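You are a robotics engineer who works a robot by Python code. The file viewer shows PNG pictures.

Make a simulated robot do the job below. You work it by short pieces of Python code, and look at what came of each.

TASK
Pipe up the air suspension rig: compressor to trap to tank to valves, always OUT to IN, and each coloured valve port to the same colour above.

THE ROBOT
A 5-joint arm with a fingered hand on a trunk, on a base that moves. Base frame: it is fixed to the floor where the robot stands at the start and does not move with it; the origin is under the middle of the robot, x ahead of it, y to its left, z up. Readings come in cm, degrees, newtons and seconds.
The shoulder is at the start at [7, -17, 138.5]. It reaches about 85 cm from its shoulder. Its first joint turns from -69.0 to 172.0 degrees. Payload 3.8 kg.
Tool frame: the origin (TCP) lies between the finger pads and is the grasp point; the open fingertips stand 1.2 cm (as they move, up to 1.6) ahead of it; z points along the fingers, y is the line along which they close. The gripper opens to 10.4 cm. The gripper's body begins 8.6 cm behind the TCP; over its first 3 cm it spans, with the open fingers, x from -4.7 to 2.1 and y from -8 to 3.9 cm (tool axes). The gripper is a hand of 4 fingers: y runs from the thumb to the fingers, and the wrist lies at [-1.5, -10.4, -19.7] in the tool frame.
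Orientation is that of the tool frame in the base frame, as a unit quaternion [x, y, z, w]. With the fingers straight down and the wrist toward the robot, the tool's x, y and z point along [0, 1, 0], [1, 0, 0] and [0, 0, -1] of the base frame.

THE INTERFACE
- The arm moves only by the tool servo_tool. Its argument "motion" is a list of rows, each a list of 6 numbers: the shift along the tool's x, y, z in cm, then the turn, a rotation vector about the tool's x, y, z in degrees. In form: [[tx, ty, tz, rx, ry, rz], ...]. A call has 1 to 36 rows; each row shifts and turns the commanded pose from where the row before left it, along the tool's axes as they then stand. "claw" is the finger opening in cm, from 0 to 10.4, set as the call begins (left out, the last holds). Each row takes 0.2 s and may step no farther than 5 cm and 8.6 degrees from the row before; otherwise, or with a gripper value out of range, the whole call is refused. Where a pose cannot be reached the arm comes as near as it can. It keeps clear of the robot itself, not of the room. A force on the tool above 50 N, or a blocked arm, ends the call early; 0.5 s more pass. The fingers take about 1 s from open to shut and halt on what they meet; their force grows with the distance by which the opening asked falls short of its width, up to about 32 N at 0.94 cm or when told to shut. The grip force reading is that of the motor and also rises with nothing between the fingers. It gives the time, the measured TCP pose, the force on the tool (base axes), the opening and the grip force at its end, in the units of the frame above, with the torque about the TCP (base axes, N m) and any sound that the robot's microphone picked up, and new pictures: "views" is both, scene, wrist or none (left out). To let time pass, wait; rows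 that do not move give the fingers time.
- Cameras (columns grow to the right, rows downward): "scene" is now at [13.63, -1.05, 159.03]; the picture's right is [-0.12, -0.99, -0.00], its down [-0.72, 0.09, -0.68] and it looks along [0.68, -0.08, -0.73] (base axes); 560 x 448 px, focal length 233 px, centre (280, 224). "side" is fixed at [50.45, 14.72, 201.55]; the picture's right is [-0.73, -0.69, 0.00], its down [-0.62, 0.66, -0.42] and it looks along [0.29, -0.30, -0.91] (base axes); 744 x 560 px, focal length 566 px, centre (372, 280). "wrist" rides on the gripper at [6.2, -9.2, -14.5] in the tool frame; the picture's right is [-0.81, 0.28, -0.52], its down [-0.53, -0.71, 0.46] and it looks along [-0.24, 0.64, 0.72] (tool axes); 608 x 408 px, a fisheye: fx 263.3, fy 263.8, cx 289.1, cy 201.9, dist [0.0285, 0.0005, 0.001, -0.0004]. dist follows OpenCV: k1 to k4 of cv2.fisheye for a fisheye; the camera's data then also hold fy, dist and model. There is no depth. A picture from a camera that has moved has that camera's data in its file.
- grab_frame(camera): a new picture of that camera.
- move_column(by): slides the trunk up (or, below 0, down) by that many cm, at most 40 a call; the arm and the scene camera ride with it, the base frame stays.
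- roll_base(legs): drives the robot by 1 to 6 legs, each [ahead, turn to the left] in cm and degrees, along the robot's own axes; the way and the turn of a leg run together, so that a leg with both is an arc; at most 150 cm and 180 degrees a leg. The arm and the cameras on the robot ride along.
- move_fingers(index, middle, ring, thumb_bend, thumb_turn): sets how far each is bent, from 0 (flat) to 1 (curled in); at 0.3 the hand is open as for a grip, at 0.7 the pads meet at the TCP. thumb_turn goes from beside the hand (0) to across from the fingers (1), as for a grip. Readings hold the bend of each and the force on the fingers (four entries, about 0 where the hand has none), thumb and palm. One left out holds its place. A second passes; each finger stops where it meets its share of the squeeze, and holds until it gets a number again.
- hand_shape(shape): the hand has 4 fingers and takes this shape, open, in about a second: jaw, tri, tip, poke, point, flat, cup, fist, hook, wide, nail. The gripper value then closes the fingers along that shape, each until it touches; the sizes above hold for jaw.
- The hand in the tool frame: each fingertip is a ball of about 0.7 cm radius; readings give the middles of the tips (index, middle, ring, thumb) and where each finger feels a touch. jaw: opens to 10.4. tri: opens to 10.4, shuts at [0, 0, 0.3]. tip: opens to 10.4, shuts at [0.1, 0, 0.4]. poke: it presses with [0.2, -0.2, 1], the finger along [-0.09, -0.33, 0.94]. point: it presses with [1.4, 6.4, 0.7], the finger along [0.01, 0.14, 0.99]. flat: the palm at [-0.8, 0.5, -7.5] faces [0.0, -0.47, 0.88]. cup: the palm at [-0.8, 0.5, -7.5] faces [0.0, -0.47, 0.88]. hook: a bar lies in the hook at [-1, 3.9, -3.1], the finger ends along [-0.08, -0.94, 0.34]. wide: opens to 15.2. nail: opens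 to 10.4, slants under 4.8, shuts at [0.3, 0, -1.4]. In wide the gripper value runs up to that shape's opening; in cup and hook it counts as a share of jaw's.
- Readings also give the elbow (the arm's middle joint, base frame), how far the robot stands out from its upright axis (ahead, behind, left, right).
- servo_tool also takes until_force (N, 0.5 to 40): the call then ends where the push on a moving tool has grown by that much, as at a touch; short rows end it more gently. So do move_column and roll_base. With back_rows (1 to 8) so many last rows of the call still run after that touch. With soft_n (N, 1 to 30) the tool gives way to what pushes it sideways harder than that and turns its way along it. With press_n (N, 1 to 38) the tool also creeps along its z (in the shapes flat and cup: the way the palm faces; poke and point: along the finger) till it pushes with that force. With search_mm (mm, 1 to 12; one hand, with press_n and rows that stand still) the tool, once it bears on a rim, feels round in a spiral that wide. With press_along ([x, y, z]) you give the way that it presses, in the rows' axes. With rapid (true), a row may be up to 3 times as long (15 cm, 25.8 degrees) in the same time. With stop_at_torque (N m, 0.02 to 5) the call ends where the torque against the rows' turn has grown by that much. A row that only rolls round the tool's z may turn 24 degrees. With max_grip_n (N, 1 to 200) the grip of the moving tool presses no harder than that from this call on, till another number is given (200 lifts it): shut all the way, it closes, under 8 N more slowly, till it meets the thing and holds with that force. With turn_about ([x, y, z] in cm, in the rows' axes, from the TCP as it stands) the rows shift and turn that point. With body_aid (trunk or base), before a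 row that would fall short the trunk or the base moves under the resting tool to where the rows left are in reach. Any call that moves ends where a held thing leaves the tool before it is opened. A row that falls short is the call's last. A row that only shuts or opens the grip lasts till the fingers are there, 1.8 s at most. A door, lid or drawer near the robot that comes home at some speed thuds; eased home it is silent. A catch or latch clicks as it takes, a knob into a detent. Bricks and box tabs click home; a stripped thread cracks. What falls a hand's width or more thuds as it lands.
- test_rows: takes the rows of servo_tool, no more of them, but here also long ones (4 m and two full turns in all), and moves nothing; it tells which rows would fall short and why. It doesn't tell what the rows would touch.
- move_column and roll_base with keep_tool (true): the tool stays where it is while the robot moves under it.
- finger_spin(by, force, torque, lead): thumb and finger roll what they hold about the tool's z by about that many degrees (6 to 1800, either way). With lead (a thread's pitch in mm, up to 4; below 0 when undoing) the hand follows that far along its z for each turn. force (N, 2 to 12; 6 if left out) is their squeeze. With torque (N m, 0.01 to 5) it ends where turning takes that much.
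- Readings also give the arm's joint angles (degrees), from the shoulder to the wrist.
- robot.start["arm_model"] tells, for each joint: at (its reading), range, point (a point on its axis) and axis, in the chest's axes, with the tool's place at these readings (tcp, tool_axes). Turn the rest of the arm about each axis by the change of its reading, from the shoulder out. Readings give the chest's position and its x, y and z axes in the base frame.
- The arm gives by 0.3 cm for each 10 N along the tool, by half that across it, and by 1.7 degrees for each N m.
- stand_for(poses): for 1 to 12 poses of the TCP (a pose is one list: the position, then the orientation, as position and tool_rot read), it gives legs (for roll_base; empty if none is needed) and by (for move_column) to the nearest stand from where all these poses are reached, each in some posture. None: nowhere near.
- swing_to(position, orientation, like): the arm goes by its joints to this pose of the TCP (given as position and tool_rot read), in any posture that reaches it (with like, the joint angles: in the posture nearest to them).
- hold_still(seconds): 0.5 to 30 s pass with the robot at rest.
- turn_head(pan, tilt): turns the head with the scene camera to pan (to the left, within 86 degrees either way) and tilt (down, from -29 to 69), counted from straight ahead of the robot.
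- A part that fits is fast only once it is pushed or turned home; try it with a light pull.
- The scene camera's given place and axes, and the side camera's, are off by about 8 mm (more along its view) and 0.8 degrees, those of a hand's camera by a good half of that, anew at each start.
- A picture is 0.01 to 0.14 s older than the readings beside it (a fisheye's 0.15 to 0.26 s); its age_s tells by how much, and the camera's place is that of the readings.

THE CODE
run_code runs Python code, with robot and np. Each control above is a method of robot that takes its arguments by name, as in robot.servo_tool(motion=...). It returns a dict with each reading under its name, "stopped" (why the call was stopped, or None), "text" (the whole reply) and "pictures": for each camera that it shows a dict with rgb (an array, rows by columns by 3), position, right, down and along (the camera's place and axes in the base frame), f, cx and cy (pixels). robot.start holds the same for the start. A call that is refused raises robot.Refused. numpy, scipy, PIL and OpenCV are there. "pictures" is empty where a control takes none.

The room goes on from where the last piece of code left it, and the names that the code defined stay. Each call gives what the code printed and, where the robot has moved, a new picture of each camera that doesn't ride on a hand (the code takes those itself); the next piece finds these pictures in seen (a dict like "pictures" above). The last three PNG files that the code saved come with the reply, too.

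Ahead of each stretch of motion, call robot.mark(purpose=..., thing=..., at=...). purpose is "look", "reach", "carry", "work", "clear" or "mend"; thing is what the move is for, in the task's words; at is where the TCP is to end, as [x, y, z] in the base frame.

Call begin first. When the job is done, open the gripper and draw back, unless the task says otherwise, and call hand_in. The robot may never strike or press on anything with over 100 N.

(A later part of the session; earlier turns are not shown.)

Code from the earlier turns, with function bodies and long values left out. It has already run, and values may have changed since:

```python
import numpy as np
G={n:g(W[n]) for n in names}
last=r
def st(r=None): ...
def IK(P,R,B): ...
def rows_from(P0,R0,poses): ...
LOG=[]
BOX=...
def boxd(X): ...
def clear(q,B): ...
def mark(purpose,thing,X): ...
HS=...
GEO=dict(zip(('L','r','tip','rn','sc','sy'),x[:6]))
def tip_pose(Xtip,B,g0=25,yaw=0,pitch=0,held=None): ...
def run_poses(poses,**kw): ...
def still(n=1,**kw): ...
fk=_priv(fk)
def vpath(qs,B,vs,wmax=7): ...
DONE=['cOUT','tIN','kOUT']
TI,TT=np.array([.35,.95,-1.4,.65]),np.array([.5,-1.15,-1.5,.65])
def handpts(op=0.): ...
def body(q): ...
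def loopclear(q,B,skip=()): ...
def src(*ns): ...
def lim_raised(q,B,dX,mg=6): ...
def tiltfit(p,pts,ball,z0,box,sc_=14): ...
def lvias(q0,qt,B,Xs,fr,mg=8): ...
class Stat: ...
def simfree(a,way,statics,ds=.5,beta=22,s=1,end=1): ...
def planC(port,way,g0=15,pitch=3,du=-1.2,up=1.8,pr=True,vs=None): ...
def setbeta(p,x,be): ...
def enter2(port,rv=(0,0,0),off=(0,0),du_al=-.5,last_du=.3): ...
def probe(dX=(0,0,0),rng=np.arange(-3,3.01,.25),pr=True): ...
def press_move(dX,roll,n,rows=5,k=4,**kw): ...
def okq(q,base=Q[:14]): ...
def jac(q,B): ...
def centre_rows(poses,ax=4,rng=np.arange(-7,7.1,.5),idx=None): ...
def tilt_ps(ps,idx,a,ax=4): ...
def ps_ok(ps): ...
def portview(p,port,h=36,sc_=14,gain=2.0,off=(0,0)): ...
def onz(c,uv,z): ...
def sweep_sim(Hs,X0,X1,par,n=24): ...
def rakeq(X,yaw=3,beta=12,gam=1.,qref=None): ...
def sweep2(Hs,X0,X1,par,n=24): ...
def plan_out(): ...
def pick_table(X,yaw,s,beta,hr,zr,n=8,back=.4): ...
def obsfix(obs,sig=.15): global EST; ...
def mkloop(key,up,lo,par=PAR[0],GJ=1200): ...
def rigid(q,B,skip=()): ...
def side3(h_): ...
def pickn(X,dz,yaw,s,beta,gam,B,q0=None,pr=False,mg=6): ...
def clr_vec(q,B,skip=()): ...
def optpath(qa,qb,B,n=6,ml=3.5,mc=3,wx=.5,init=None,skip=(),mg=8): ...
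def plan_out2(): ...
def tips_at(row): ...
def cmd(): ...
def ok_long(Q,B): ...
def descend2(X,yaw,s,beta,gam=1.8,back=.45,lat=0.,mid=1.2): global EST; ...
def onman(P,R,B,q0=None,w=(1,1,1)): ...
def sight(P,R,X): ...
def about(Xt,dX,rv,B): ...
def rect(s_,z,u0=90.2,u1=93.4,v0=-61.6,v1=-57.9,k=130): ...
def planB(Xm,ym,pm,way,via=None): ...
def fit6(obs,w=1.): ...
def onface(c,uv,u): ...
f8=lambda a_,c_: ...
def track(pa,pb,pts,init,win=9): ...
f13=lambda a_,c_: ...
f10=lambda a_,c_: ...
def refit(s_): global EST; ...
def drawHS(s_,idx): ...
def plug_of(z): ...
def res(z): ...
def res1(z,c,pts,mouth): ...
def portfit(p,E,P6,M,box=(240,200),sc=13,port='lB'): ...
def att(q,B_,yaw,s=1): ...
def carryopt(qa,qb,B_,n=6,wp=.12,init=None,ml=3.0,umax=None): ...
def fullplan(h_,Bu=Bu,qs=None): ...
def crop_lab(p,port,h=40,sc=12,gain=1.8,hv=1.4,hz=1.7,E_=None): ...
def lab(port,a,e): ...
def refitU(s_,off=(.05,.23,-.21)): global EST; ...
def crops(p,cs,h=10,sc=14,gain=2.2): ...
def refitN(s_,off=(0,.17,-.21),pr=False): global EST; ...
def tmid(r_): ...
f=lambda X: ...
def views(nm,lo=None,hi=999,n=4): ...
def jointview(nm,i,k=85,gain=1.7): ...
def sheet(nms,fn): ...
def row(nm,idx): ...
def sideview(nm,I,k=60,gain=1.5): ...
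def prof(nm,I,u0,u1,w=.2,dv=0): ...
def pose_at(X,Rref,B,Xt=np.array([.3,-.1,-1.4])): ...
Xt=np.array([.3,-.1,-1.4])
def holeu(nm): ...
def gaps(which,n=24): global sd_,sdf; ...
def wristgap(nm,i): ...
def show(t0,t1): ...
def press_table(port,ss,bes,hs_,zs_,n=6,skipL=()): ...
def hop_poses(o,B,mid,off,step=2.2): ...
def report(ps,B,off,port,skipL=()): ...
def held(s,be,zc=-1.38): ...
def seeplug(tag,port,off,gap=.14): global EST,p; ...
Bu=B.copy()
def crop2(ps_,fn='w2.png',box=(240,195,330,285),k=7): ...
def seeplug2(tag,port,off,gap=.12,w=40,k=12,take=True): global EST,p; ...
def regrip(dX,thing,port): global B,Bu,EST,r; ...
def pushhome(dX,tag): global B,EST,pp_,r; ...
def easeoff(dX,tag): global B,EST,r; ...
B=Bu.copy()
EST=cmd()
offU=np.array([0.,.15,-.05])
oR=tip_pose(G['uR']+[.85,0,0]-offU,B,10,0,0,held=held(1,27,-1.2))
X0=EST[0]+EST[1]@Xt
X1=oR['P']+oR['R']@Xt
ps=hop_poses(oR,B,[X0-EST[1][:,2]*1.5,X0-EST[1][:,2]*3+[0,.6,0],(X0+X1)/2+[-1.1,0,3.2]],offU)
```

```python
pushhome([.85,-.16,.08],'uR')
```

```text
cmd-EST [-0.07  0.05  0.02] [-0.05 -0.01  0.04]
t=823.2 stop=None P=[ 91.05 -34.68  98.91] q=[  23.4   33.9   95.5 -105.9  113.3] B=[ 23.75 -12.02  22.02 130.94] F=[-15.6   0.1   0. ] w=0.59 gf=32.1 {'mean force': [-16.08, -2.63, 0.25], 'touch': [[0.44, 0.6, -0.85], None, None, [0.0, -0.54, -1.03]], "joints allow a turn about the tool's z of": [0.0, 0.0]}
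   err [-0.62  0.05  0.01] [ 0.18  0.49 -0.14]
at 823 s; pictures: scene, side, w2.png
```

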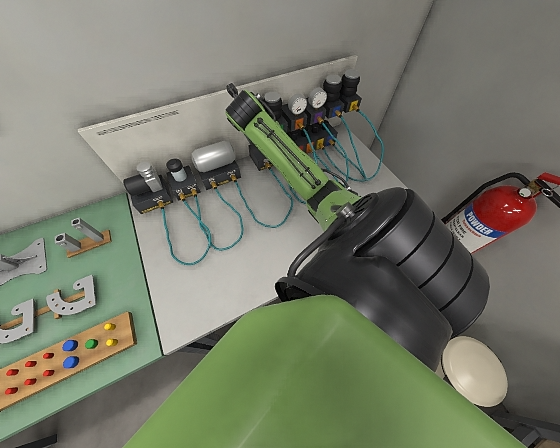

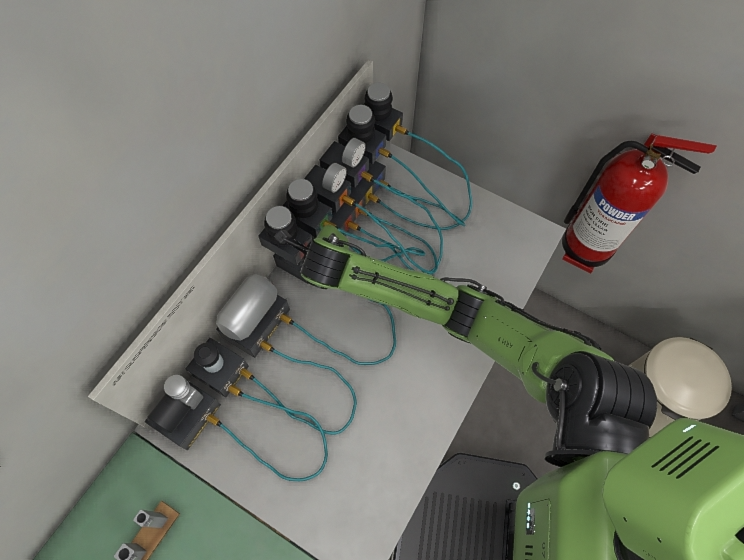

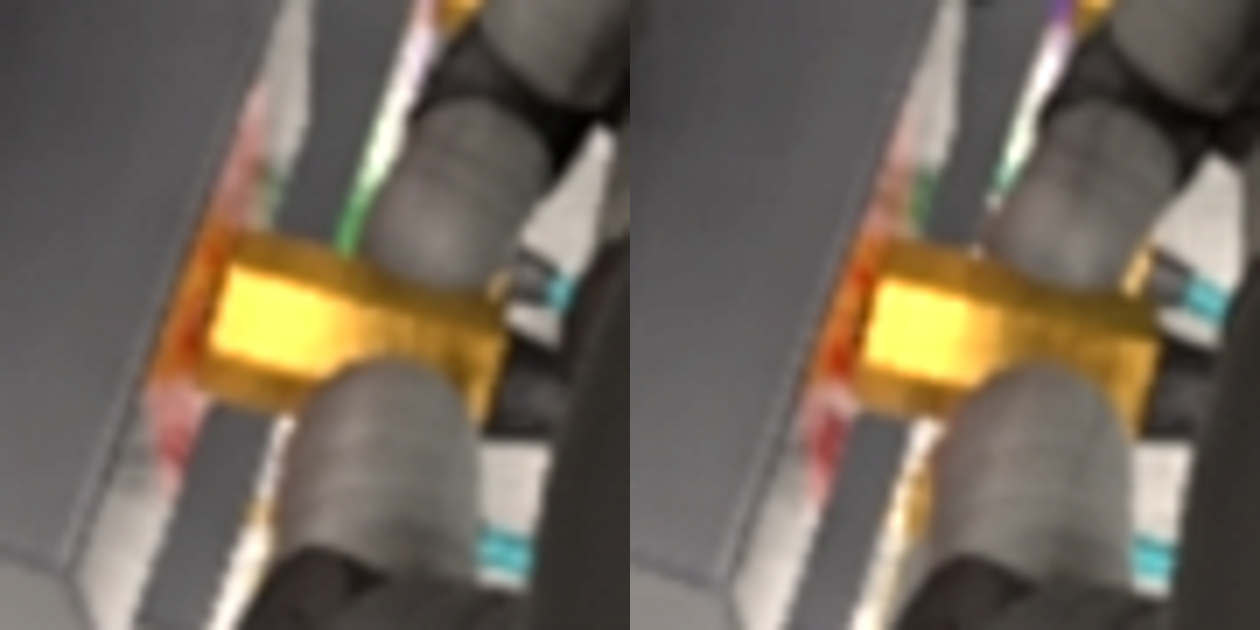

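```python
easeoff([-.74,.04,-.06],'uR')
B=Bu.copy()
for prt in ['kOUT','kIN','tOUT','tIN','cOUT']:
    press_table(prt,[1,-1],[24,32],[22,32,42,52],[125,130.9],n=8)
press_table('vIN',[1,-1],[24,32],[2,12,22,32],[119,125,130.9],n=8)
```

```text
t=824.3 stop=None P=[ 91.   -34.68  98.89] q=[  22.5   34.3   96.9 -105.9  114.1] B=[ 23.88 -12.04  22.06 130.98] F=[-2.3 -0.4  0.7] w=0.56 gf=32.3 {'mean force': [-2.14, -1.31, -0.44], 'touch': [[0.55, 0.63, -0.84], None, None, [0.12, -0.59, -1.18]], "joints allow a turn about the tool's z of": [0.0, 0.0]}
   err [0.07 0.02 0.05] [ 0.21 -0.32 -0.15]
kOUT
    3.25 1 24 22 125 25 [25, 20, 89, -101, 118] (0.8, 2, 0) (2.99, 'kIN') (7.3, 'R', 13) 30
    3.25 1 24 32 125 15 [17, 31, 94, -105, 125] (0.82, 2, 7) (2.41, 'kIN') (8.1, 'R', 13) 40
    3.25 1 24 32 130.9 17 [15, 29, 86, -94, 127] (0.82, 2, 7) (2.53, 'kIN') (7.9, 'R', 13) 37
    3.25 1 24 42 130.9 5 [6, 39, 88, -99, 135] (0.82, 2, 7) (2.02, 'kIN') (9.0, 'R', 13) 48
    3.25 1 24 52 130.9 -8 [-4, 46, 86, -104, 143] (0.81, 2, 7) (1.71, 'kIN') (10.1, 'R', 30) 56
    3.25 1 32 32 125 18 [13, 32, 98, -99, 133] (0.87, 2, 7) (2.53, 'kIN') (8.4, 'R', 13) 41
    3.25 1 32 42 125 5 [3, 43, 100, -104, 141] (0.87, 2, 7) (1.99, 'kIN') (9.4, 'R', 13) 53
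    3.25 1 32 32 130.9 21 [10, 30, 90, -88, 136] (0.86, 2, 7) (2.69, 'kIN') (8.2, 'R', 13) 39
kIN
    3.25 1 24 52 130.9 1 [4, 41, 87, -105, 142] (0.84, 2, 7) (1.53, 'kOUT') (15.7, 'R', 29) 51
    3.25 1 32 52 130.9 6 [-2, 42, 92, -100, 152] (0.9, 2, 7) (1.16, 'kOUT') (15.6, 'R', 30) 52
    2.74 1 24 42 130.9 14 [12, 32, 88, -100, 136] (0.84, 2, 7) (0.66, 'kOUT') (14.8, 'R', 13) 41
    2.71 1 32 42 125 15 [10, 36, 99, -105, 142] (0.9, 2, 7) (0.64, 'kOUT') (15.0, 'R', 13) 45
    2.54 1 32 42 130.9 19 [7, 33, 92, -93, 145] (0.9, 2, 7) (0.53, 'kOUT') (14.7, 'R', 13) 43
    2.47 1 32 52 125 1 [0, 45, 99, -111, 148] (0.9, 2, 7) (1.5, 'kOUT') (15.3, 'R', 59) 55
    2.44 1 32 32 125 27 [17, 25, 97, -99, 135] (0.67, 2, 0) (0.51, 'kOUT') (14.0, 'R', 13) 33
    2.4 1 32 32 130.9 29 [14, 23, 90, -88, 137] (0.56, 2, 0) (0.56, 'kOUT') (13.9, 'R', 13) 31
tOUT
    1.98 1 32 42 125 25 [15, 29, 98, -103, 144] (0.79, 2, 0) (0.15, 'kIN') (19.2, 'R', 59) 37
    1.95 1 32 42 130.9 27 [12, 27, 91, -92, 146] (0.66, 2, 0) (0.19, 'kIN') (20.3, 'R', 59) 35
    1.92 1 32 52 130.9 15 [5, 36, 91, -99, 152] (1.08, 9, 5) (0.11, 'tIN') (19.6, 'R', 59) 46
    1.84 1 24 42 130.9 22 [17, 26, 86, -98, 137] (0.96, 2, 0) (0.06, 'kIN') (20.4, 'R', 59) 34
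    1.7 1 24 32 125 31 [25, 17, 90, -103, 130] (0.5, 2, 0) (0.13, 'kIN') (19.7, 'R', 13) 27
    1.69 1 32 32 125 36 [21, 18, 95, -97, 138] (0.24, 2, 0) (0.3, 'kIN') (19.8, 'R', 13) 27
    1.66 1 32 32 130.9 37 [18, 16, 87, -86, 139] (0.18, 2, 0) (0.32, 'kIN') (19.7, 'R', 13) 25
    1.6 1 24 32 130.9 32 [22, 16, 83, -92, 131] (0.44, 2, 0) (0.11, 'kIN') (19.6, 'R', 13) 26
tIN
    1.4 -1 32 32 125 37 [31, 10, 83, -91, -81] (-0.84, 7, 3) (0.83, 'cOUT') (24.0, 'R', 59) 22
    1.38 -1 32 32 130.9 37 [29, 9, 75, -80, -80] (-0.84, 7, 3) (0.81, 'cOUT') (24.6, 'R', 60) 21
    1.09 -1 32 22 125 30 [35, -1, 77, -85, -86] (-0.84, 7, 3) (0.62, 'cOUT') (23.8, 'R', 60) 13
    1.09 -1 32 22 130.9 30 [33, -1, 69, -75, -86] (-0.84, 7, 3) (0.62, 'cOUT') (24.2, 'R', 16) 12
    1.04 -1 32 42 130.9 45 [24, 19, 79, -86, -75] (-0.84, 7, 3) (0.59, 'cOUT') (24.1, 'R', 59) 29
    0.97 -1 24 32 125 38 [36, 10, 76, -95, -77] (-0.93, 7, 3) (0.6, 'cOUT') (23.9, 'R', 59) 24
    0.97 -1 24 32 130.9 38 [34, 9, 68, -85, -77] (-0.93, 7, 3) (0.6, 'cOUT') (24.7, 'R', 59) 23
    0.84 -1 32 42 125 47 [27, 20, 86, -96, -76] (-0.84, 7, 3) (0.45, 'cOUT') (23.4, 'R', 59) 31
cOUT
    1.99 1 32 52 125 28 [18, 29, 93, -104, 152] (0.63, 2, 0) (0.24, 'tIN') (24.3, 'R', 59) 37
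    1.96 1 32 52 130.9 30 [15, 27, 86, -93, 155] (0.5, 2, 0) (0.31, 'tIN') (24.9, 'R', 59) 35
    1.87 1 24 52 130.9 24 [20, 26, 81, -99, 146] (0.86, 2, 0) (0.08, 'tIN') (25.8, 'R', 59) 35
    1.69 -1 32 22 125 23 [38, -6, 71, -79, -82] (-0.81, 7, 3) (2.66, 'tIN') (27.4, 'R', 60) 9
    1.69 -1 32 32 125 30 [35, 4, 77, -85, -78] (-0.81, 7, 3) (3.07, 'tIN') (27.3, 'R', 59) 18
    1.69 -1 32 42 125 39 [31, 15, 81, -92, -73] (-0.81, 7, 3) (3.63, 'tIN') (27.0, 'R', 59) 27
    1.69 -1 32 22 130.9 24 [37, -6, 62, -68, -82] (-0.81, 7, 3) (2.68, 'tIN') (27.8, 'R', 60) 9
    1.69 -1 32 32 130.9 30 [33, 4, 69, -75, -77] (-0.81, 7, 3) (3.05, 'tIN') (27.8, 'R', 59) 17
vIN
    1.55 -1 24 22 119 62 [30, 29, 85, -102, -99] (-0.95, 1, 0) (2.39, 'uR') (2.5, 'R', 15) 41
    1.55 -1 24 32 119 74 [19, 41, 89, -104, -92] (-0.95, 1, 0) (2.92, 'kOUT') (3.6, 'G', 31) 50
    1.55 -1 24 22 125 61 [27, 27, 79, -93, -96] (-0.95, 1, 0) (2.12, 'uR') (2.3, 'R', 15) 38
    1.55 -1 24 32 125 72 [16, 38, 82, -95, -88] (-0.95, 1, 0) (3.2, 'kOUT') (3.5, 'G', 31) 46
    1.55 -1 24 22 130.9 59 [25, 26, 70, -83, -95] (-0.95, 1, 0) (1.75, 'uR') (1.9, 'R', 15) 36
    1.55 -1 24 32 130.9 69 [16, 35, 74, -85, -86] (-0.95, 1, 0) (3.26, 'lG') (3.5, 'G', 31) 43
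    1.55 -1 32 22 119 65 [25, 30, 91, -98, -103] (-0.95, 1, 0) (2.59, 'uR') (3.0, 'R', 15) 40
    1.55 -1 32 32 119 77 [14, 42, 94, -100, -94] (-0.95, 1, 0) (2.96, 'kOUT') (3.6, 'G', 31) 51
at 824 s; pictures: scene, side, w2.png
```

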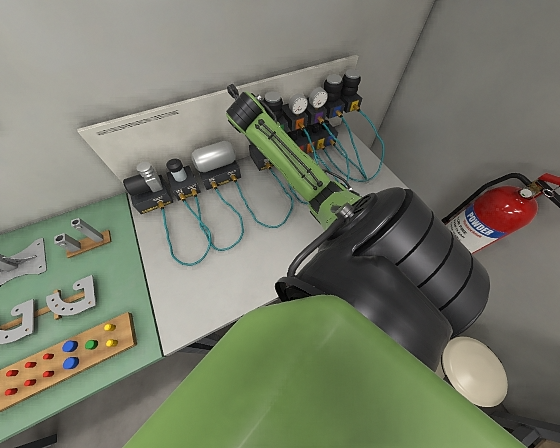

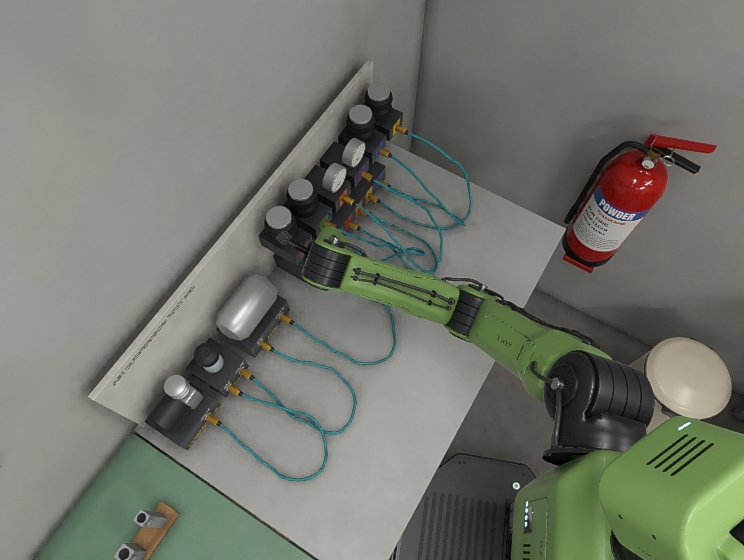

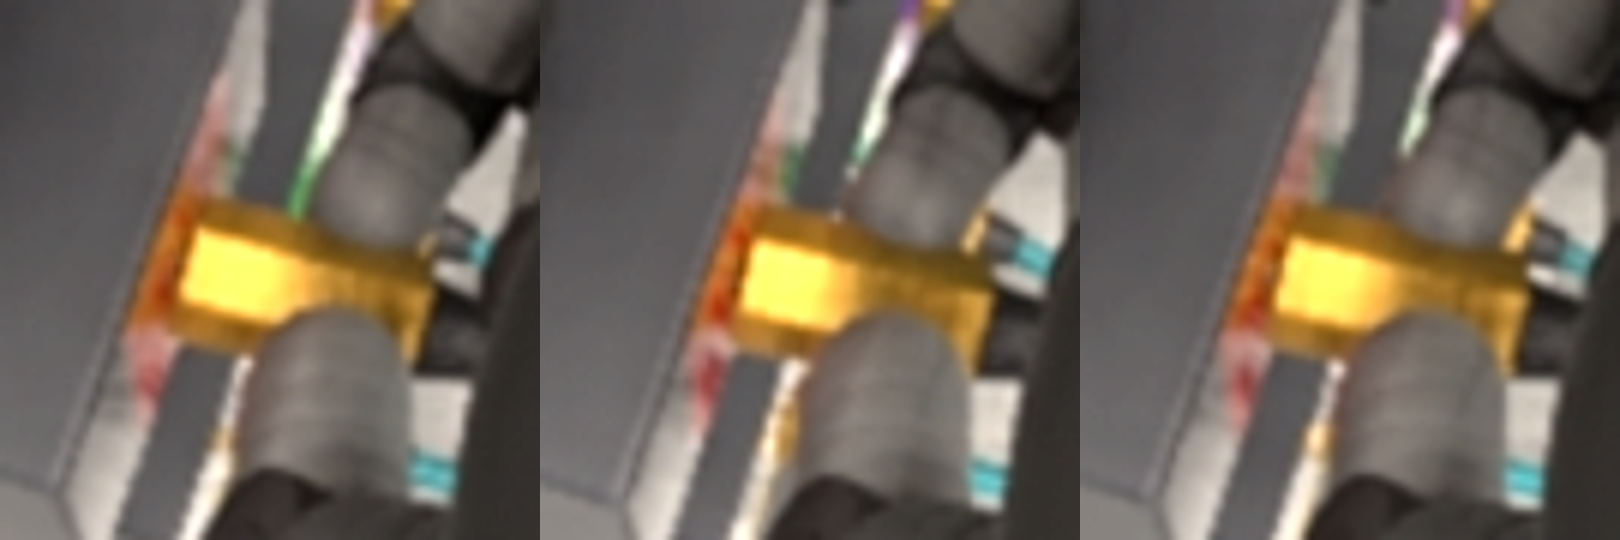

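```python
prev=None
for L in LOG:
    try: P_,R_,q_,B_=st(L)
    except Exception as e: continue
    key=(round(B_[0]/2),round(B_[1]/2),round(B_[2]/3),round(B_[3]/3))
    if key!=prev and L['time_s']<420: print(L['time_s'],B_.round(1),P_.round(0),q_.round(0))
    prev=key
print(max(st(L)[3][2] for L in LOG))
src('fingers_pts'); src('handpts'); print(HS.round(1)); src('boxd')
```

```text
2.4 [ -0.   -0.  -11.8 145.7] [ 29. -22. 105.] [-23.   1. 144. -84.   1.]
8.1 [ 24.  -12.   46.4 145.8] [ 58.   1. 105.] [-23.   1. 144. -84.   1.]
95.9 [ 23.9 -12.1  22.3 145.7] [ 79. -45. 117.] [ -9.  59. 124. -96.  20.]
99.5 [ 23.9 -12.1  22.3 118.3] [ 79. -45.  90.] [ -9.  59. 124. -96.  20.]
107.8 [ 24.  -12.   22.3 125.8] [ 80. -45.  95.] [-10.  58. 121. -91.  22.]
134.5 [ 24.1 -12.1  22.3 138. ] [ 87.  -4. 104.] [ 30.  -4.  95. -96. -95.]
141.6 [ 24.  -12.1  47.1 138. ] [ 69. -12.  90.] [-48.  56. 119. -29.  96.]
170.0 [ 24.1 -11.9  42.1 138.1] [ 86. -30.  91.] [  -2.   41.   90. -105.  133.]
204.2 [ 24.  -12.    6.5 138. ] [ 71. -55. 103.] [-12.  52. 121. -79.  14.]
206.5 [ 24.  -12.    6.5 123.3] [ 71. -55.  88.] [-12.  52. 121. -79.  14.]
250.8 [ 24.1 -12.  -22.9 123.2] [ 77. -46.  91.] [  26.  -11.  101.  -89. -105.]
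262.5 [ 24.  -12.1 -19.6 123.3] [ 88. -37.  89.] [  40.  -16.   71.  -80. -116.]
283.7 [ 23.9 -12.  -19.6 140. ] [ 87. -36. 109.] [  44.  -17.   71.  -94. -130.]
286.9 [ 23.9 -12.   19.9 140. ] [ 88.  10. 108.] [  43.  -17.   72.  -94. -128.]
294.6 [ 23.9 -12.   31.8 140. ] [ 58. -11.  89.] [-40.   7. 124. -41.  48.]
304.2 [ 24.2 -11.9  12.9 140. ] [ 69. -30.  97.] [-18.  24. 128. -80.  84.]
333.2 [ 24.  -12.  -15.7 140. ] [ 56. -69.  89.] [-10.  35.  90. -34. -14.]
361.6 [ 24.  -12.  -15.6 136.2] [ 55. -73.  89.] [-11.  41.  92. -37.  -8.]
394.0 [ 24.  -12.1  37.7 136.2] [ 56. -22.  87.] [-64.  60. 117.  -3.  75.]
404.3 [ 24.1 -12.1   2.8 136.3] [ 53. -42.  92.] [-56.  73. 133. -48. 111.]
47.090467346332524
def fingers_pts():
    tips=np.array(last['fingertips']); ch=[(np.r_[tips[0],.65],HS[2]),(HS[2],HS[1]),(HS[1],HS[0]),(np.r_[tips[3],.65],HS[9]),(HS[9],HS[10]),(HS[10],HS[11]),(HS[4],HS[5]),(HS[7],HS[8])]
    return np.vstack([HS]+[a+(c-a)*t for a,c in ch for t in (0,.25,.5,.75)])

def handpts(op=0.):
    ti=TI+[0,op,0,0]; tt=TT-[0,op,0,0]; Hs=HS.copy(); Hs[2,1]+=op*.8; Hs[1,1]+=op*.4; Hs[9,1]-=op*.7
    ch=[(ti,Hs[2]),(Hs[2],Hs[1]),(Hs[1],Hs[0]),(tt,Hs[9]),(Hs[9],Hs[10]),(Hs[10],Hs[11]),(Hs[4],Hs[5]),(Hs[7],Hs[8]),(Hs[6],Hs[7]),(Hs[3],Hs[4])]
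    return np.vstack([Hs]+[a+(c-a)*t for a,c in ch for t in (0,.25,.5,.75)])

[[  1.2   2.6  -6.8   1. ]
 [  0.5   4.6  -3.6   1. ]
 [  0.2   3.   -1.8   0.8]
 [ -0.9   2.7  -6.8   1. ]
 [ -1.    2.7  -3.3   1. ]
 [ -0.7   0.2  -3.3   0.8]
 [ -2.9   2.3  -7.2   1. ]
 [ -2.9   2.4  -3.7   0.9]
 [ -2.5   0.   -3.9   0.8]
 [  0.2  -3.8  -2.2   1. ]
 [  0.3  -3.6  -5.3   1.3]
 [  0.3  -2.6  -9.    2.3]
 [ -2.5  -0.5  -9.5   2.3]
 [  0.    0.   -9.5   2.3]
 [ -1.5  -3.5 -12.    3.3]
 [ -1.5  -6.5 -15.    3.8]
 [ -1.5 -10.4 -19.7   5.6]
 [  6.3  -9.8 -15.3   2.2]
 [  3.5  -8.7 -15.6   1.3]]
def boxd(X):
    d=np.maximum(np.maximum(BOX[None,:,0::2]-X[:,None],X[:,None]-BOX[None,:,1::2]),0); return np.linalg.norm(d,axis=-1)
at 824 s; pictures: none, as the robot has not moved
```

```python
print(robot.start['stands out'],last['stands out'])
press_table('tIN',[-1],[44,52],[12,22,32,42],[119,125,130.9],n=8)
press_table('tIN',[1],[24,32],[55,65,75,85],[125,130.9,137],n=8)
press_table('cOUT',[-1],[44,52],[22,32,42],[119,125,130.9],n=8)
press_table('cOUT',[1],[24,32],[55,65,75,85],[125,130.9,137],n=8)
press_table('kIN',[-1],[44,52],[2,12,22,32],[119,125,130.9],n=5)
press_table('kIN',[1],[24,32],[40,47],[125,130.9],n=5)
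press_table('kOUT',[-1],[44,52],[2,12,22],[119,125,130.9],n=5)
press_table('vIN',[-1],[44,52],[-18,-8,2],[119,125,130.9],n=5)
```

```text
[40.5, 27.2, 30.9, 30.9] [56.2, 27.2, 30.9, 51.4]
tIN
    2.76 -1 52 22 125 30 [24, -1, 89, -70, -98] (0.26, 1, 0) (1.01, 'tOUT') (23.1, 'R', 16) 9
    2.75 -1 52 22 130.9 30 [22, -1, 80, -59, -98] (0.25, 1, 0) (1.02, 'tOUT') (23.1, 'R', 16) 8
    2.44 -1 44 32 125 37 [24, 10, 91, -82, -87] (-0.06, 7, 3) (1.22, 'cOUT') (24.1, 'R', 60) 20
    2.44 -1 44 32 130.9 36 [22, 10, 83, -71, -86] (-0.06, 7, 3) (1.21, 'cOUT') (24.4, 'R', 60) 19
    2.35 -1 52 32 130.9 35 [17, 10, 87, -64, -90] (-0.15, 1, 0) (1.34, 'tOUT') (23.9, 'R', 17) 18
    2.33 -1 44 22 130.9 30 [26, -1, 77, -66, -93] (-0.06, 7, 3) (0.93, 'cOUT') (23.4, 'R', 16) 9
    2.32 -1 44 22 125 29 [28, -1, 86, -77, -93] (-0.06, 7, 3) (0.92, 'cOUT') (23.4, 'R', 16) 10
    2.25 -1 52 32 125 37 [20, 10, 95, -75, -91] (-0.25, 1, 0) (1.35, 'cOUT') (23.6, 'G', 59) 20
tIN
    2.66 1 32 85 137 -23 [-9, 45, 58, -103, 163] (0.73, 9, 0) (0.62, 'tOUT') (25.9, 'R', 1) 55
    2.64 1 24 85 137 -27 [-2, 44, 49, -105, 154] (0.53, 9, 0) (0.74, 'cOUT') (26.1, 'R', 1) 54
    1.98 1 24 75 137 -13 [1, 42, 63, -104, 154] (0.9, 2, 5) (0.15, 'tOUT') (25.5, 'R', 1) 52
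    1.6 1 32 75 137 -8 [-5, 43, 70, -100, 164] (0.95, 2, 5) (-0.1, 'tOUT') (25.4, 'R', 1) 53
    0.94 1 24 65 137 1 [6, 38, 71, -99, 152] (0.9, 2, 5) (-0.54, 'tOUT') (25.4, 'R', 1) 48
    0.89 1 32 75 130.9 -15 [-6, 47, 78, -113, 159] (0.95, 2, 5) (0.21, 'tOUT') (25.3, 'R', 59) 57
    0.85 1 32 65 130.9 2 [1, 42, 86, -107, 158] (0.95, 2, 5) (-0.6, 'tOUT') (22.7, 'R', 59) 52
    0.46 1 24 65 130.9 -3 [6, 41, 80, -111, 148] (0.9, 2, 5) (-0.29, 'tOUT') (23.8, 'R', 59) 51
cOUT
    3.02 -1 52 32 130.9 27 [21, 4, 81, -58, -87] (0.52, 7, 3) (2.71, 'tIN') (27.8, 'R', 60) 13
    3.0 -1 52 32 125 27 [23, 4, 90, -69, -87] (0.5, 1, 0) (2.74, 'tIN') (27.3, 'G', 59) 14
    2.92 -1 52 22 125 22 [27, -7, 83, -63, -95] (0.52, 7, 3) (2.43, 'tIN') (27.3, 'R', 16) 4
    2.89 -1 52 22 130.9 22 [25, -7, 74, -53, -95] (0.52, 7, 3) (2.47, 'tIN') (27.5, 'R', 16) 4
    2.57 -1 52 42 130.9 32 [16, 15, 87, -63, -78] (0.07, 1, 0) (3.07, 'tIN') (26.3, 'R', 59) 23
    2.48 -1 44 22 119 21 [34, -7, 86, -80, -89] (-0.02, 7, 3) (2.46, 'tIN') (27.5, 'R', 16) 7
    2.48 -1 44 22 125 22 [31, -7, 79, -70, -89] (-0.02, 7, 3) (2.49, 'tIN') (27.6, 'R', 16) 6
    2.48 -1 44 32 125 28 [28, 4, 86, -76, -83] (-0.02, 7, 3) (2.86, 'tIN') (27.6, 'R', 59) 15
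cOUT
    3.25 1 24 75 137 -4 [9, 40, 61, -101, 154] (0.93, 2, 3) (1.76, 'tIN') (31.9, 'R', 1) 49
    3.25 1 24 85 137 -18 [6, 43, 48, -103, 154] (0.93, 2, 3) (2.7, 'tIN') (32.3, 'R', 1) 53
    3.25 1 32 85 137 -14 [0, 44, 57, -102, 163] (0.98, 2, 3) (2.4, 'tIN') (32.1, 'R', 1) 54
    3.19 1 32 75 137 1 [3, 40, 68, -98, 164] (0.98, 2, 3) (1.25, 'tIN') (30.2, 'R', 59) 50
    2.83 1 24 65 130.9 6 [14, 37, 77, -108, 150] (0.93, 2, 3) (0.91, 'tIN') (27.5, 'R', 59) 45
    2.71 1 24 65 137 10 [13, 34, 68, -96, 153] (0.93, 2, 3) (0.64, 'tIN') (29.0, 'R', 59) 42
    2.54 1 32 65 130.9 12 [8, 38, 84, -104, 159] (0.98, 2, 3) (0.53, 'tIN') (26.1, 'R', 59) 47
    2.53 1 32 75 130.9 -5 [3, 44, 77, -111, 160] (0.98, 2, 3) (1.73, 'tIN') (28.8, 'R', 59) 54
kIN
    2.48 -1 44 12 119 36 [33, -2, 91, -89, -104] (-0.02, 7, 5) (1.17, 'tOUT') (14.7, 'R', 17) 11
    2.47 -1 44 12 125 36 [29, -2, 85, -79, -105] (-0.03, 7, 5) (1.18, 'tOUT') (14.7, 'R', 17) 10
    2.47 -1 44 12 130.9 36 [26, -2, 77, -68, -105] (-0.03, 7, 5) (1.18, 'tOUT') (14.7, 'R', 17) 9
    2.12 -1 52 12 125 38 [25, -2, 89, -73, -111] (-0.38, 1, 0) (1.2, 'tOUT') (14.5, 'R', 17) 8
    2.1 -1 52 12 130.9 38 [23, -2, 80, -62, -111] (-0.4, 1, 0) (1.18, 'tOUT') (14.5, 'R', 17) 8
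kIN
    3.25 1 24 47 130.9 8 [8, 37, 88, -102, 139] (0.84, 2, 7) (1.04, 'kOUT') (15.4, 'R', 0) 46
    3.08 1 32 47 125 8 [5, 41, 100, -108, 145] (0.9, 2, 7) (0.98, 'kOUT') (15.5, 'R', 0) 51
    2.89 1 32 47 130.9 12 [3, 38, 92, -97, 149] (0.9, 2, 7) (0.76, 'kOUT') (15.3, 'R', 13) 48
    2.59 1 24 40 130.9 16 [13, 30, 88, -98, 135] (0.84, 2, 7) (0.56, 'kOUT') (14.5, 'R', 13) 39
    2.58 1 32 40 125 18 [11, 34, 99, -103, 141] (0.9, 2, 7) (0.55, 'kOUT') (14.8, 'R', 13) 42
kOUT
    2.36 -1 44 2 119 38 [35, -6, 86, -87, -114] (-0.14, 7, 7) (1.54, 'kIN') (8.9, 'R', 17) 8
    2.33 -1 44 2 125 38 [32, -6, 79, -77, -114] (-0.17, 1, 0) (1.51, 'kIN') (8.9, 'R', 17) 7
    2.3 -1 44 2 130.9 39 [30, -5, 71, -66, -115] (-0.2, 1, 0) (1.47, 'kIN') (9.0, 'R', 17) 7
    1.91 -1 52 2 119 41 [31, -6, 90, -82, -121] (-0.59, 1, 0) (1.3, 'kIN') (8.9, 'R', 17) 6
    1.89 -1 44 12 130.9 44 [25, 5, 79, -70, -108] (-0.61, 1, 0) (1.04, 'kIN') (9.8, 'R', 17) 15
vIN
    1.4 -1 52 2 119 58 [30, 7, 90, -81, -130] (-0.95, 1, 0) (1.98, 'uR') (1.2, 'R', 15) 19
    1.35 -1 52 2 125 58 [27, 7, 83, -71, -129] (-0.95, 1, 0) (1.92, 'uR') (1.1, 'R', 15) 18
    1.3 -1 52 2 130.9 57 [25, 6, 73, -60, -128] (-0.95, 1, 0) (1.86, 'uR') (1.0, 'R', 15) 16
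    0.9 -1 52 -8 125 52 [33, -4, 74, -68, -135] (-0.95, 1, 0) (1.43, 'uR') (0.2, 'R', 15) 9
    0.9 -1 52 -8 130.9 52 [32, -4, 64, -57, -135] (-0.95, 1, 0) (1.45, 'uR') (0.2, 'R', 15) 9
at 824 s; pictures: none, as the robot has not moved
```

```python
def clear_plugs2(q,B,op=.45,skip=()):
    P,R=fk(q,B)[:2]; S=handpts(op); X=P+S[:,:3]@R.T; best=(99,None)
    for n_ in DONE:
        if n_ in skip: continue
        for u0,u1,rr in ((-2.4,0,.72),(-3.1,-2.4,.48),(-6,-3.1,.32)):
            Y=np.tile(G[n_],(len(X),1)); Y[:,0]=np.clip(X[:,0],G[n_][0]+u0,G[n_][0]+u1); d=np.linalg.norm(X-Y,axis=1)-S[:,3]-rr
            if d.min()<best[0]: best=(round(float(d.min()),2),n_,S[d.argmin(),:3].round(1).tolist())
    D=boxd(X)-S[:,3:4]
    return best,round(float(D.min()),2)
print(TI,TT,last['fingertips'],GEO)
for prt,hs_ in (('kOUT',[52,58,64]),('kIN',[52,58,64]),('tOUT',[58,64,70,76]),('tIN',[76,82,88,94]),('cOUT',[76,82,88])):
    for h_ in hs_:
        for be in (24,30):
            B_=np.array([24,-12,h_,137.]); o=tip_pose(G[prt]+[.85,0,0],B_,0,held=held(1,be,-1.2))
            if o is None: print(prt,h_,be,None); continue
            print(prt,h_,be,round(o['gam']),o['q'].round(0),clear(o['q'],B_),clear_plugs2(o['q'],B_,.45,(prt,)),clear_plugs2(o['q'],B_,0,(prt,))[0][:2])
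gaps(['cOUT','tIN','tOUT','kIN','kOUT','uY','uB','uP','uO'])
```

```text
[ 0.35  0.95 -1.4   0.65] [ 0.5  -1.15 -1.5   0.65] [[0.3, 1.0, -1.27], [-0.94, -0.22, -5.94], [-2.53, -0.42, -6.56], [0.08, -1.18, -1.65]] {'L': 2.39, 'r': 0.72, 'tip': 2.19, 'rn': np.float64(0.25017404096512746), 'sc': np.float64(1.3325929646350851), 'sy': np.float64(0.9131803845811316)}
kOUT 52 24 -2 [ -4.  42.  78. -93. 145.] (1.04, 2, 7) ((1.51, 'kIN', [0.2, -4.1, -2.2]), 0.83) (1.82, 'kIN')
kOUT 52 30 1 [ -8.  43.  82. -88. 153.] (1.1, 2, 7) ((1.62, 'kIN', [0.2, -4.1, -2.2]), 0.87) (1.92, 'kIN')
kOUT 58 24 -10 [ -8.  45.  75. -96. 149.] (1.03, 2, 7) ((1.38, 'kIN', [0.2, -4.1, -2.2]), 0.83) (1.65, 'kIN')
kOUT 58 30 -6 [-13.  45.  79. -92. 157.] (1.09, 2, 7) ((1.42, 'kIN', [0.2, -4.1, -2.2]), 0.87) (1.74, 'kIN')
kOUT 64 24 -18 [-13.  46.  71. -98. 152.] (1.03, 2, 7) ((1.21, 'kIN', [0.2, -3.9, -3.8]), 0.83) (1.36, 'kIN')
kOUT 64 30 -15 [-17.  47.  76. -95. 160.] (1.09, 2, 7) ((1.3, 'kIN', [0.2, -4.0, -3.0]), 0.87) (1.53, 'kIN')
kIN 52 24 5 [  3.  37.  79. -94. 145.] (1.07, 2, 7) ((1.12, 'kOUT', [0.5, 4.8, -3.6]), 0.87) (1.27, 'kOUT')
kIN 52 30 10 [ -1.  38.  83. -89. 153.] (1.12, 2, 7) ((0.78, 'kOUT', [0.5, 4.8, -3.6]), 0.91) (0.94, 'kOUT')
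kIN 58 24 -2 [ -1.  41.  77. -97. 149.] (1.07, 2, 7) ((1.18, 'tOUT', [0.2, -4.1, -2.2]), 0.87) (1.49, 'tOUT')
kIN 58 30 2 [ -6.  41.  81. -93. 156.] (1.12, 2, 7) ((1.3, 'tOUT', [0.2, -4.1, -2.2]), 0.91) (1.53, 'kOUT')
kIN 64 24 -11 [  -5.   43.   73. -100.  151.] (1.07, 2, 7) ((1.03, 'tOUT', [0.2, -4.1, -2.2]), 0.87) (1.3, 'tOUT')
kIN 64 30 -7 [-10.  44.  78. -97. 159.] (1.12, 2, 7) ((1.08, 'tOUT', [0.2, -4.1, -2.2]), 0.91) (1.39, 'tOUT')
tOUT 58 24 6 [  5.  36.  76. -97. 149.] (1.21, 9, 5) ((-0.36, 'tIN', [0.2, -4.1, -2.2]), 0.9) (-0.29, 'tIN')
tOUT 58 30 10 [  1.  37.  81. -92. 156.] (1.28, 2, 7) ((-0.1, 'tIN', [0.2, -4.1, -2.2]), 0.94) (-0.05, 'tIN')
tOUT 64 24 -3 [   2.   40.   74. -100.  151.] (1.21, 9, 5) ((-0.95, 'tIN', [0.2, -4.1, -2.2]), 0.9) (-0.82, 'tIN')
tOUT 64 30 2 [ -3.  40.  78. -96. 159.] (1.29, 2, 7) ((-0.7, 'tIN', [0.2, -4.1, -2.2]), 0.94) (-0.6, 'tIN')
tOUT 70 24 -11 [  -1.   42.   69. -103.  153.] (1.21, 9, 5) ((-1.55, 'tIN', [0.2, -4.1, -2.2]), 0.9) (-1.26, 'tIN')
tOUT 70 30 -7 [  -6.   43.   74. -100.  160.] (1.3, 9, 5) ((-1.34, 'tIN', [0.2, -4.1, -2.2]), 0.94) (-1.13, 'tIN')
tOUT 76 24 -20 [  -4.   44.   63. -105.  154.] (1.17, 17, 4) ((-1.55, 'tIN', [0.2, -4.0, -3.0]), 0.9) (-1.41, 'tIN')
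tOUT 76 30 -16 [  -9.   44.   68. -103.  161.] (1.27, 2, 5) ((-1.33, 'tIN', [0.2, -4.0, -3.0]), 0.94) (-1.21, 'tIN')
tIN 76 24 -15 [   1.   42.   62. -105.  154.] (1.12, 2, 5) ((0.2, 'tOUT', [0.2, 3.4, -1.8]), 0.92) (0.36, 'tOUT')
tIN 76 30 -11 [  -4.   43.   68. -102.  161.] (1.18, 2, 5) ((-0.04, 'tOUT', [0.2, 3.4, -1.8]), 0.96) (0.15, 'tOUT')
tIN 82 24 -23 [  -1.   44.   55. -106.  154.] (0.93, 9, 0) ((0.71, 'tOUT', [0.2, 3.4, -1.8]), 0.81) (0.8, 'tOUT')
tIN 82 30 -20 [  -6.   44.   61. -104.  161.] (1.09, 9, 0) ((0.49, 'tOUT', [0.2, 3.4, -1.8]), 0.96) (0.61, 'tOUT')
tIN 88 24 None
tIN 88 30 -29 [  -8.   45.   52. -104.  160.] (0.54, 9, 0) ((0.65, 'cOUT', [0.3, -3.7, -4.5]), 0.38) (0.73, 'cOUT')
tIN 94 24 None
tIN 94 30 None
cOUT 76 24 -6 [   9.   40.   61. -102.  155.] (1.16, 2, 3) ((1.82, 'tIN', [0.4, 4.1, -2.7]), 0.96) (1.98, 'tIN')
cOUT 76 30 -2 [   4.   40.   66. -100.  162.] (1.21, 2, 3) ((1.47, 'tIN', [0.4, 4.4, -3.2]), 1.0) (1.61, 'tIN')
cOUT 82 24 -14 [   7.   42.   53. -104.  155.] (1.16, 2, 3) ((2.36, 'tIN', [0.3, 3.7, -2.2]), 0.96) (2.58, 'tIN')
cOUT 82 30 -11 [   2.   43.   60. -103.  162.] (1.21, 2, 3) ((2.13, 'tIN', [0.4, 4.1, -2.7]), 1.0) (2.32, 'tIN')
cOUT 88 24 -22 [   6.   44.   44. -103.  154.] (0.99, 9, 0) ((2.77, 'tIN', [0.2, 3.4, -1.8]), 0.87) (3.02, 'tIN')
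cOUT 88 30 -20 [   0.   44.   51. -103.  161.] (1.09, 9, 0) ((2.63, 'tIN', [0.2, 3.4, -1.8]), 0.99) (2.86, 'tIN')
cOUT rear 2.39 boot 3.13 label mid nan gap 0.16 | by boot 0.17
tIN rear 2.46 boot 3.12 label mid nan gap 0.21 | by boot 0.14
tOUT rear 2.38 boot 3.08 label mid nan gap 0.13 | by boot 0.1
kIN rear 2.39 boot 3.12 label mid nan gap 0.14 | by boot 0.14
kOUT rear 2.39 boot 3.16 label mid nan gap 0.12 | by boot 0.16
uY rear 2.45 boot 3.11 label mid 0.01 gap 0.07 | by boot -0.0
uB rear 2.49 boot 3.18 label mid 0.01 gap 0.11 | by boot 0.07
uP rear 2.47 boot 3.2 label mid 0.01 gap 0.12 | by boot 0.12
uO rear 2.39 boot 2.96 label mid -0.03 gap 0.06 | by boot -0.1
at 824 s; pictures: none, as the robot has not moved
```

```python
for prt,hs_,z_ in (('kOUT',[22.05],130.9),('kIN',[22.05],130.9),('tOUT',[22.05],130.9),('kIN',[76,80],137),('tIN',[80],137)):
    for h_ in hs_:
        for be in (18,24,30):
            B_=np.array([24,-12,h_,z_]); o=tip_pose(G[prt]+[.85,0,0],B_,0,held=held(1,be,-1.2))
            if o is None: print(prt,h_,be,None); continue
            print(prt,h_,be,round(o['gam']),o['q'].round(0),round(body(o['q'])),clear(o['q'],B_),clear_plugs2(o['q'],B_,.45,(prt,)),clear_plugs2(o['q'],B_,0,(prt,))[0][:2])
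print(BOX.round(1))
```

```text
kOUT 22.05 18 24 [ 25.  19.  79. -95. 115.] 29 (0.98, 2, 7) ((2.95, 'kIN', [0.2, -4.1, -2.2]), 0.79) (3.12, 'kIN')
kOUT 22.05 24 26 [ 22.  19.  83. -91. 120.] 28 (0.88, 2, 0) ((3.03, 'kIN', [0.2, -4.1, -2.2]), 0.72) (3.2, 'kIN')
kOUT 22.05 30 29 [ 18.  19.  86. -86. 125.] 28 (0.73, 2, 0) ((3.15, 'kIN', [0.2, -4.1, -2.2]), 0.56) (3.31, 'kIN')
kIN 22.05 18 31 [ 28.  12.  77. -94. 118.] 23 (0.64, 2, 0) ((0.19, 'kOUT', [0.5, 4.8, -3.6]), 0.45) (0.32, 'kOUT')
kIN 22.05 24 34 [ 24.  12.  81. -90. 123.] 22 (0.5, 2, 0) ((0.2, 'kOUT', [0.7, 4.2, -4.4]), 0.3) (0.32, 'kOUT')
kIN 22.05 30 37 [ 21.  12.  85. -85. 128.] 22 (0.33, 2, 0) ((0.32, 'kOUT', [0.7, 4.2, -4.4]), 0.12) (0.42, 'kOUT')
tOUT 22.05 18 38 [ 31.   6.  74. -91. 120.] 18 (0.33, 2, 0) ((-0.22, 'kIN', [0.7, 4.2, -4.4]), 0.11) (-0.11, 'kIN')
tOUT 22.05 24 40 [ 27.   6.  78. -87. 125.] 17 (0.17, 2, 0) ((-0.14, 'kIN', [0.8, 3.7, -5.2]), -0.06) (-0.06, 'kIN')
tOUT 22.05 30 44 [ 24.   6.  81. -82. 130.] 16 (-0.05, 1, 0) ((-0.01, 'kIN', [0.8, 3.7, -5.2]), -0.26) (0.05, 'kIN')
kIN 76 18 -30 [  -7.   45.   55. -105.  148.] 55 (-0.47, 17, 4) ((0.38, 'tOUT', [0.3, -3.7, -4.5]), -0.47) (0.46, 'tOUT')
kIN 76 24 -27 [ -12.   45.   61. -104.  154.] 55 (0.67, 9, 0) ((0.56, 'tOUT', [0.3, -3.7, -4.5]), 0.53) (0.64, 'tOUT')
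kIN 76 30 -24 [ -16.   46.   67. -102.  161.] 55 (0.84, 9, 0) ((0.75, 'tOUT', [0.2, -3.9, -3.8]), 0.71) (0.89, 'tOUT')
kIN 80 18 None
kIN 80 24 None
kIN 80 30 -29 [ -18.   46.   62. -102.  161.] 53 (0.48, 9, 0) ((0.58, 'tOUT', [0.3, -3.7, -4.5]), 0.33) (0.66, 'tOUT')
tIN 80 18 -23 [   4.   43.   51. -106.  148.] 53 (-0.33, 17, 4) ((0.7, 'tOUT', [0.2, 3.4, -1.8]), -0.33) (0.8, 'tOUT')
tIN 80 24 -20 [  -1.   44.   58. -105.  154.] 54 (1.12, 9, 0) ((0.54, 'tOUT', [0.2, 3.4, -1.8]), 0.92) (0.66, 'tOUT')
tIN 80 30 -17 [  -6.   44.   63. -104.  161.] 54 (1.18, 2, 5) ((0.31, 'tOUT', [0.2, 3.4, -1.8]), 0.96) (0.46, 'tOUT')
[[  48.3  105.   -78.   120.    80.    85. ]
 [ 101.   103.1  -76.3   10.    85.   111.6]
 [ 104.6  112.1 -200.   200.     0.   250. ]
 [  92.1  101.1   -2.2    9.2   85.    90.6]
 [  93.6  100.1   -2.     9.    90.    98.8]
 [  92.1  101.1  -11.6   -3.1   85.    90.6]
 [  95.1  100.1   -9.8   -4.8   90.    96.6]
 [  92.1  101.1  -26.4  -13.3   85.    90.6]
 [  92.6  100.6  -26.4  -13.3   90.    99. ]
 [  92.1  101.1  -67.6  -33.6   85.    90.6]
 [  94.1  100.1  -66.   -39.    90.    95. ]
 [  92.1  101.1  -74.3  -31.9   97.6  102.2]
 [  93.9  100.3  -74.7  -31.4  102.   108.8]
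 [  92.4   95.6  -60.   -46.   102.   109. ]
 [  30.    50.  -106.   -85.    50.   108. ]]
at 824 s; pictures: none, as the robot has not moved
```

```python
B=st()[3]; EST=cmd(); offU=np.array([0.,.05,-.05])
oK=tip_pose(G['kOUT']+[.85,0,0]-offU,B,20,0,0,held=held(1,22,-1.2)); print(oK['q'].round(0),oK['gam'])
X0=EST[0]+EST[1]@Xt; X1=oK['P']+oK['R']@Xt; u0=-EST[1][:,2]; u1=-oK['R'][:,2]
ps=hop_poses(oK,B,[X0+u0*1.4,X0+u0*2.6+[0,1,0],X0+[-2.4,4.5,2.0],X1+[-2.9,-2.9,8.5]],offU,step=2.6)
def report2(ps,B,off,op=.45):
    for P_,R_ in ps:
        q_=IK(P_+off,R_,B)[0]; print((P_+R_@Xt).round(1),q_.round(0),clear(q_,B),clear_plugs2(q_,B,op),loopclear(q_,B)[:2])
    t=robot.test_rows(motion=rows_from(EST[0],EST[1],ps))['text']; print(t[:200] if not t.startswith('every') else 'reach ok'); return t.startswith('every')
report2(ps,B,offU)
```

```text
cmd-EST [ 0.06 -0.02 -0.06] [-0.14  0.1   0.07]
[ 23.  19.  81. -92. 118.] 25.555737106601246
[ 90.3 -35.1 100.9] [  23.   35.   98. -107.  113.] (1.25, 2, 11) ((0.36, 'uR', [0.5, -1.6, -1.5]), 1.04) (0.9, 'R')
[ 89.3 -33.9 102.5] [  24.   34.  101. -112.  113.] (2.22, 2, 11) ((0.92, 'uR', [0.4, 1.4, -1.4]), 2.08) (1.3, 'R')
[ 88.5 -31.3 102.3] [  24.   31.  103. -114.  114.] (3.02, 2, 11) ((0.63, 'uR', [0.2, 3.4, -1.8]), 2.91) (0.8, 'R')
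[ 88.  -29.4 101.7] [  24.   29.  104. -115.  114.] (3.46, 2, 11) ((0.72, 'uR', [0.4, 4.1, -2.7]), 3.41) (0.9, 'R')
[ 87.7 -27.9  99.5] [  23.   27.  103. -113.  116.] (3.88, 2, 11) ((0.3, 'uR', [0.5, 4.8, -3.6]), 3.82) (0.6, 'R')
[ 87.6 -26.7  96.9] [  21.   25.  100. -109.  117.] (4.29, 1, 11) ((2.02, 'uR', [0.8, 3.7, -5.2]), 4.23) (2.3, 'R')
[ 87.8 -25.9  94.6] [  21.   23.   97. -106.  118.] (4.29, 9, 8) ((3.25, 'uR', [1.2, 2.6, -6.8]), 3.99) (3.5, 'R')
[ 88.6 -25.3  92.2] [  21.   22.   92. -101.  118.] (3.35, 2, 7) ((3.84, 'kOUT', [0.4, 1.4, -1.4]), 2.92) (4.4, 'R')
[ 89.5 -24.6  89.9] [ 22.  20.  87. -97. 118.] (2.17, 2, 7) ((1.59, 'kOUT', [0.4, 1.4, -1.4]), 1.77) (5.4, 'R')
[ 89.9 -24.2  89.1] [ 22.  20.  85. -95. 118.] (1.7, 2, 7) ((0.84, 'kOUT', [0.4, 1.4, -1.4]), 1.41) (6.0, 'R')
[ 90.1 -23.9  88.6] [ 23.  19.  83. -93. 118.] (1.38, 2, 7) ((0.4, 'kOUT', [0.4, 1.4, -1.4]), 1.15) (6.4, 'R')
[ 90.3 -23.7  88.1] [ 23.  19.  82. -92. 118.] (1.16, 2, 7) ((0.18, 'kOUT', [0.4, 1.4, -1.4]), 0.96) (6.8, 'R')
[ 90.5 -23.6  87.8] [ 23.  19.  81. -92. 118.] (0.91, 2, 0) ((0.1, 'kOUT', [0.4, 1.4, -1.4]), 0.76) (7.0, 'R')
reach ok
at 824 s; pictures: scene, side
```

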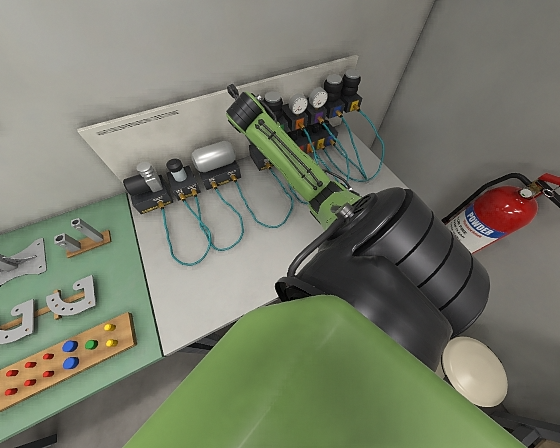

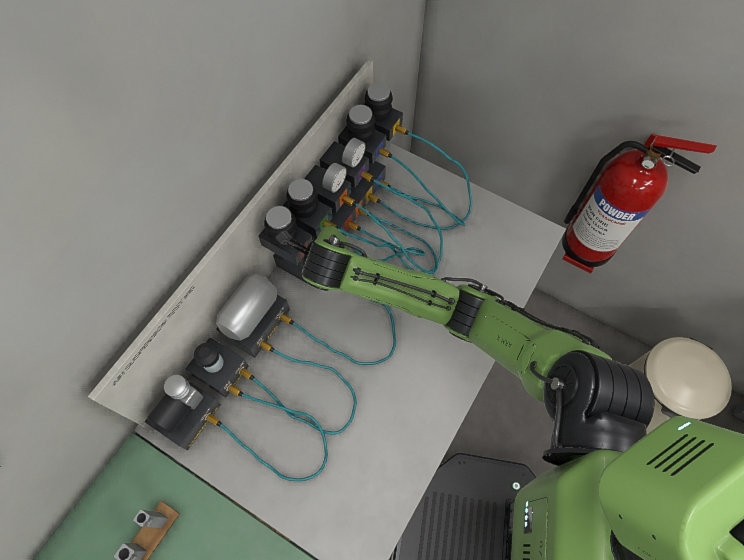

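```python
q0=IK(*EST,B)[0]; qK=oK['q']
fin=[pose_at(X1+u1*d,oK['R'],B) for d in (2.6,1.55,.85,.35,0)]; qf=[IK(*f_,B)[0] for f_ in fin]
Kq=[q0,lim_raised(q0,B,u0*1.5,5),lim_raised(q0,B,u0*3.1+[0,1,0],5),lim_raised(q0,B,np.array([-1.9,6.5,3.]),6),lim_raised(qK,B,np.array([-2.3,-1.4,9.]),6),qf[0]]
Q=vpath(Kq,B,[.9,1.8,2.4,3,3,1.5]); ps=[fk(q,B)[:2] for q in Q]+fin[1:]
ok=report2(ps,B,offU)
```

```text
[ 90.1 -35.  101. ] [  23.   35.   98. -108.  114.] (1.43, 2, 11) ((0.46, 'uR', [0.4, 1.4, -1.4]), 1.2) (0.9, 'R')
[ 89.4 -34.5 102.4] [  22.   35.  102. -110.  114.] (2.13, 2, 11) ((1.11, 'uR', [0.4, 1.4, -1.4]), 2.02) (1.5, 'R')
[ 89.2 -32.7 103.6] [  22.   34.  106. -110.  114.] (2.34, 2, 11) ((1.85, 'uR', [0.3, 2.4, -1.6]), 2.3) (2.2, 'R')
[ 89.  -30.3 103.6] [  22.   32.  108. -109.  114.] (2.37, 2, 11) ((1.77, 'uR', [0.2, 3.4, -1.8]), 2.32) (2.1, 'R')
[ 88.7 -27.8 102.9] [  22.   29.  108. -109.  115.] (2.72, 2, 11) ((2.33, 'uR', [0.4, 4.4, -3.2]), 2.58) (2.5, 'R')
[ 88.6 -26.1 100.7] [  22.   26.  105. -109.  116.] (3.15, 1, 11) ((2.17, 'uR', [0.5, 4.8, -3.6]), 3.11) (2.3, 'R')
[ 88.4 -25.2  98.1] [  23.   23.  101. -109.  117.] (3.73, 1, 11) ((3.24, 'uR', [0.7, 4.2, -4.4]), 3.47) (3.3, 'R')
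[ 88.1 -24.8  95.5] [  23.   22.   96. -108.  118.] (3.9, 9, 8) ((4.05, 'uR', [1.2, 2.6, -6.8]), 3.65) (4.2, 'R')
[ 88.6 -24.6  93.3] [  23.   21.   93. -104.  118.] (3.41, 9, 8) ((4.36, 'kOUT', [0.4, 1.4, -1.4]), 3.16) (4.9, 'R')
[ 89.1 -24.5  91.5] [  22.   21.   89. -100.  118.] (2.54, 2, 7) ((2.71, 'kOUT', [0.4, 1.4, -1.4]), 2.29) (5.1, 'R')
[ 89.5 -24.6  90. ] [ 22.  20.  87. -97. 118.] (2.21, 2, 7) ((1.67, 'kOUT', [0.4, 1.4, -1.4]), 1.8) (5.3, 'R')
[ 89.9 -24.2  89.1] [ 22.  20.  85. -95. 118.] (1.7, 2, 7) ((0.84, 'kOUT', [0.4, 1.4, -1.4]), 1.41) (6.0, 'R')
[ 90.1 -23.9  88.6] [ 23.  19.  83. -93. 118.] (1.38, 2, 7) ((0.4, 'kOUT', [0.4, 1.4, -1.4]), 1.15) (6.4, 'R')
[ 90.3 -23.7  88.1] [ 23.  19.  82. -92. 118.] (1.16, 2, 7) ((0.18, 'kOUT', [0.4, 1.4, -1.4]), 0.96) (6.8, 'R')
[ 90.5 -23.6  87.8] [ 23.  19.  81. -92. 118.] (0.91, 2, 0) ((0.1, 'kOUT', [0.4, 1.4, -1.4]), 0.76) (7.0, 'R')
reach ok
at 824 s; pictures: scene, side
```

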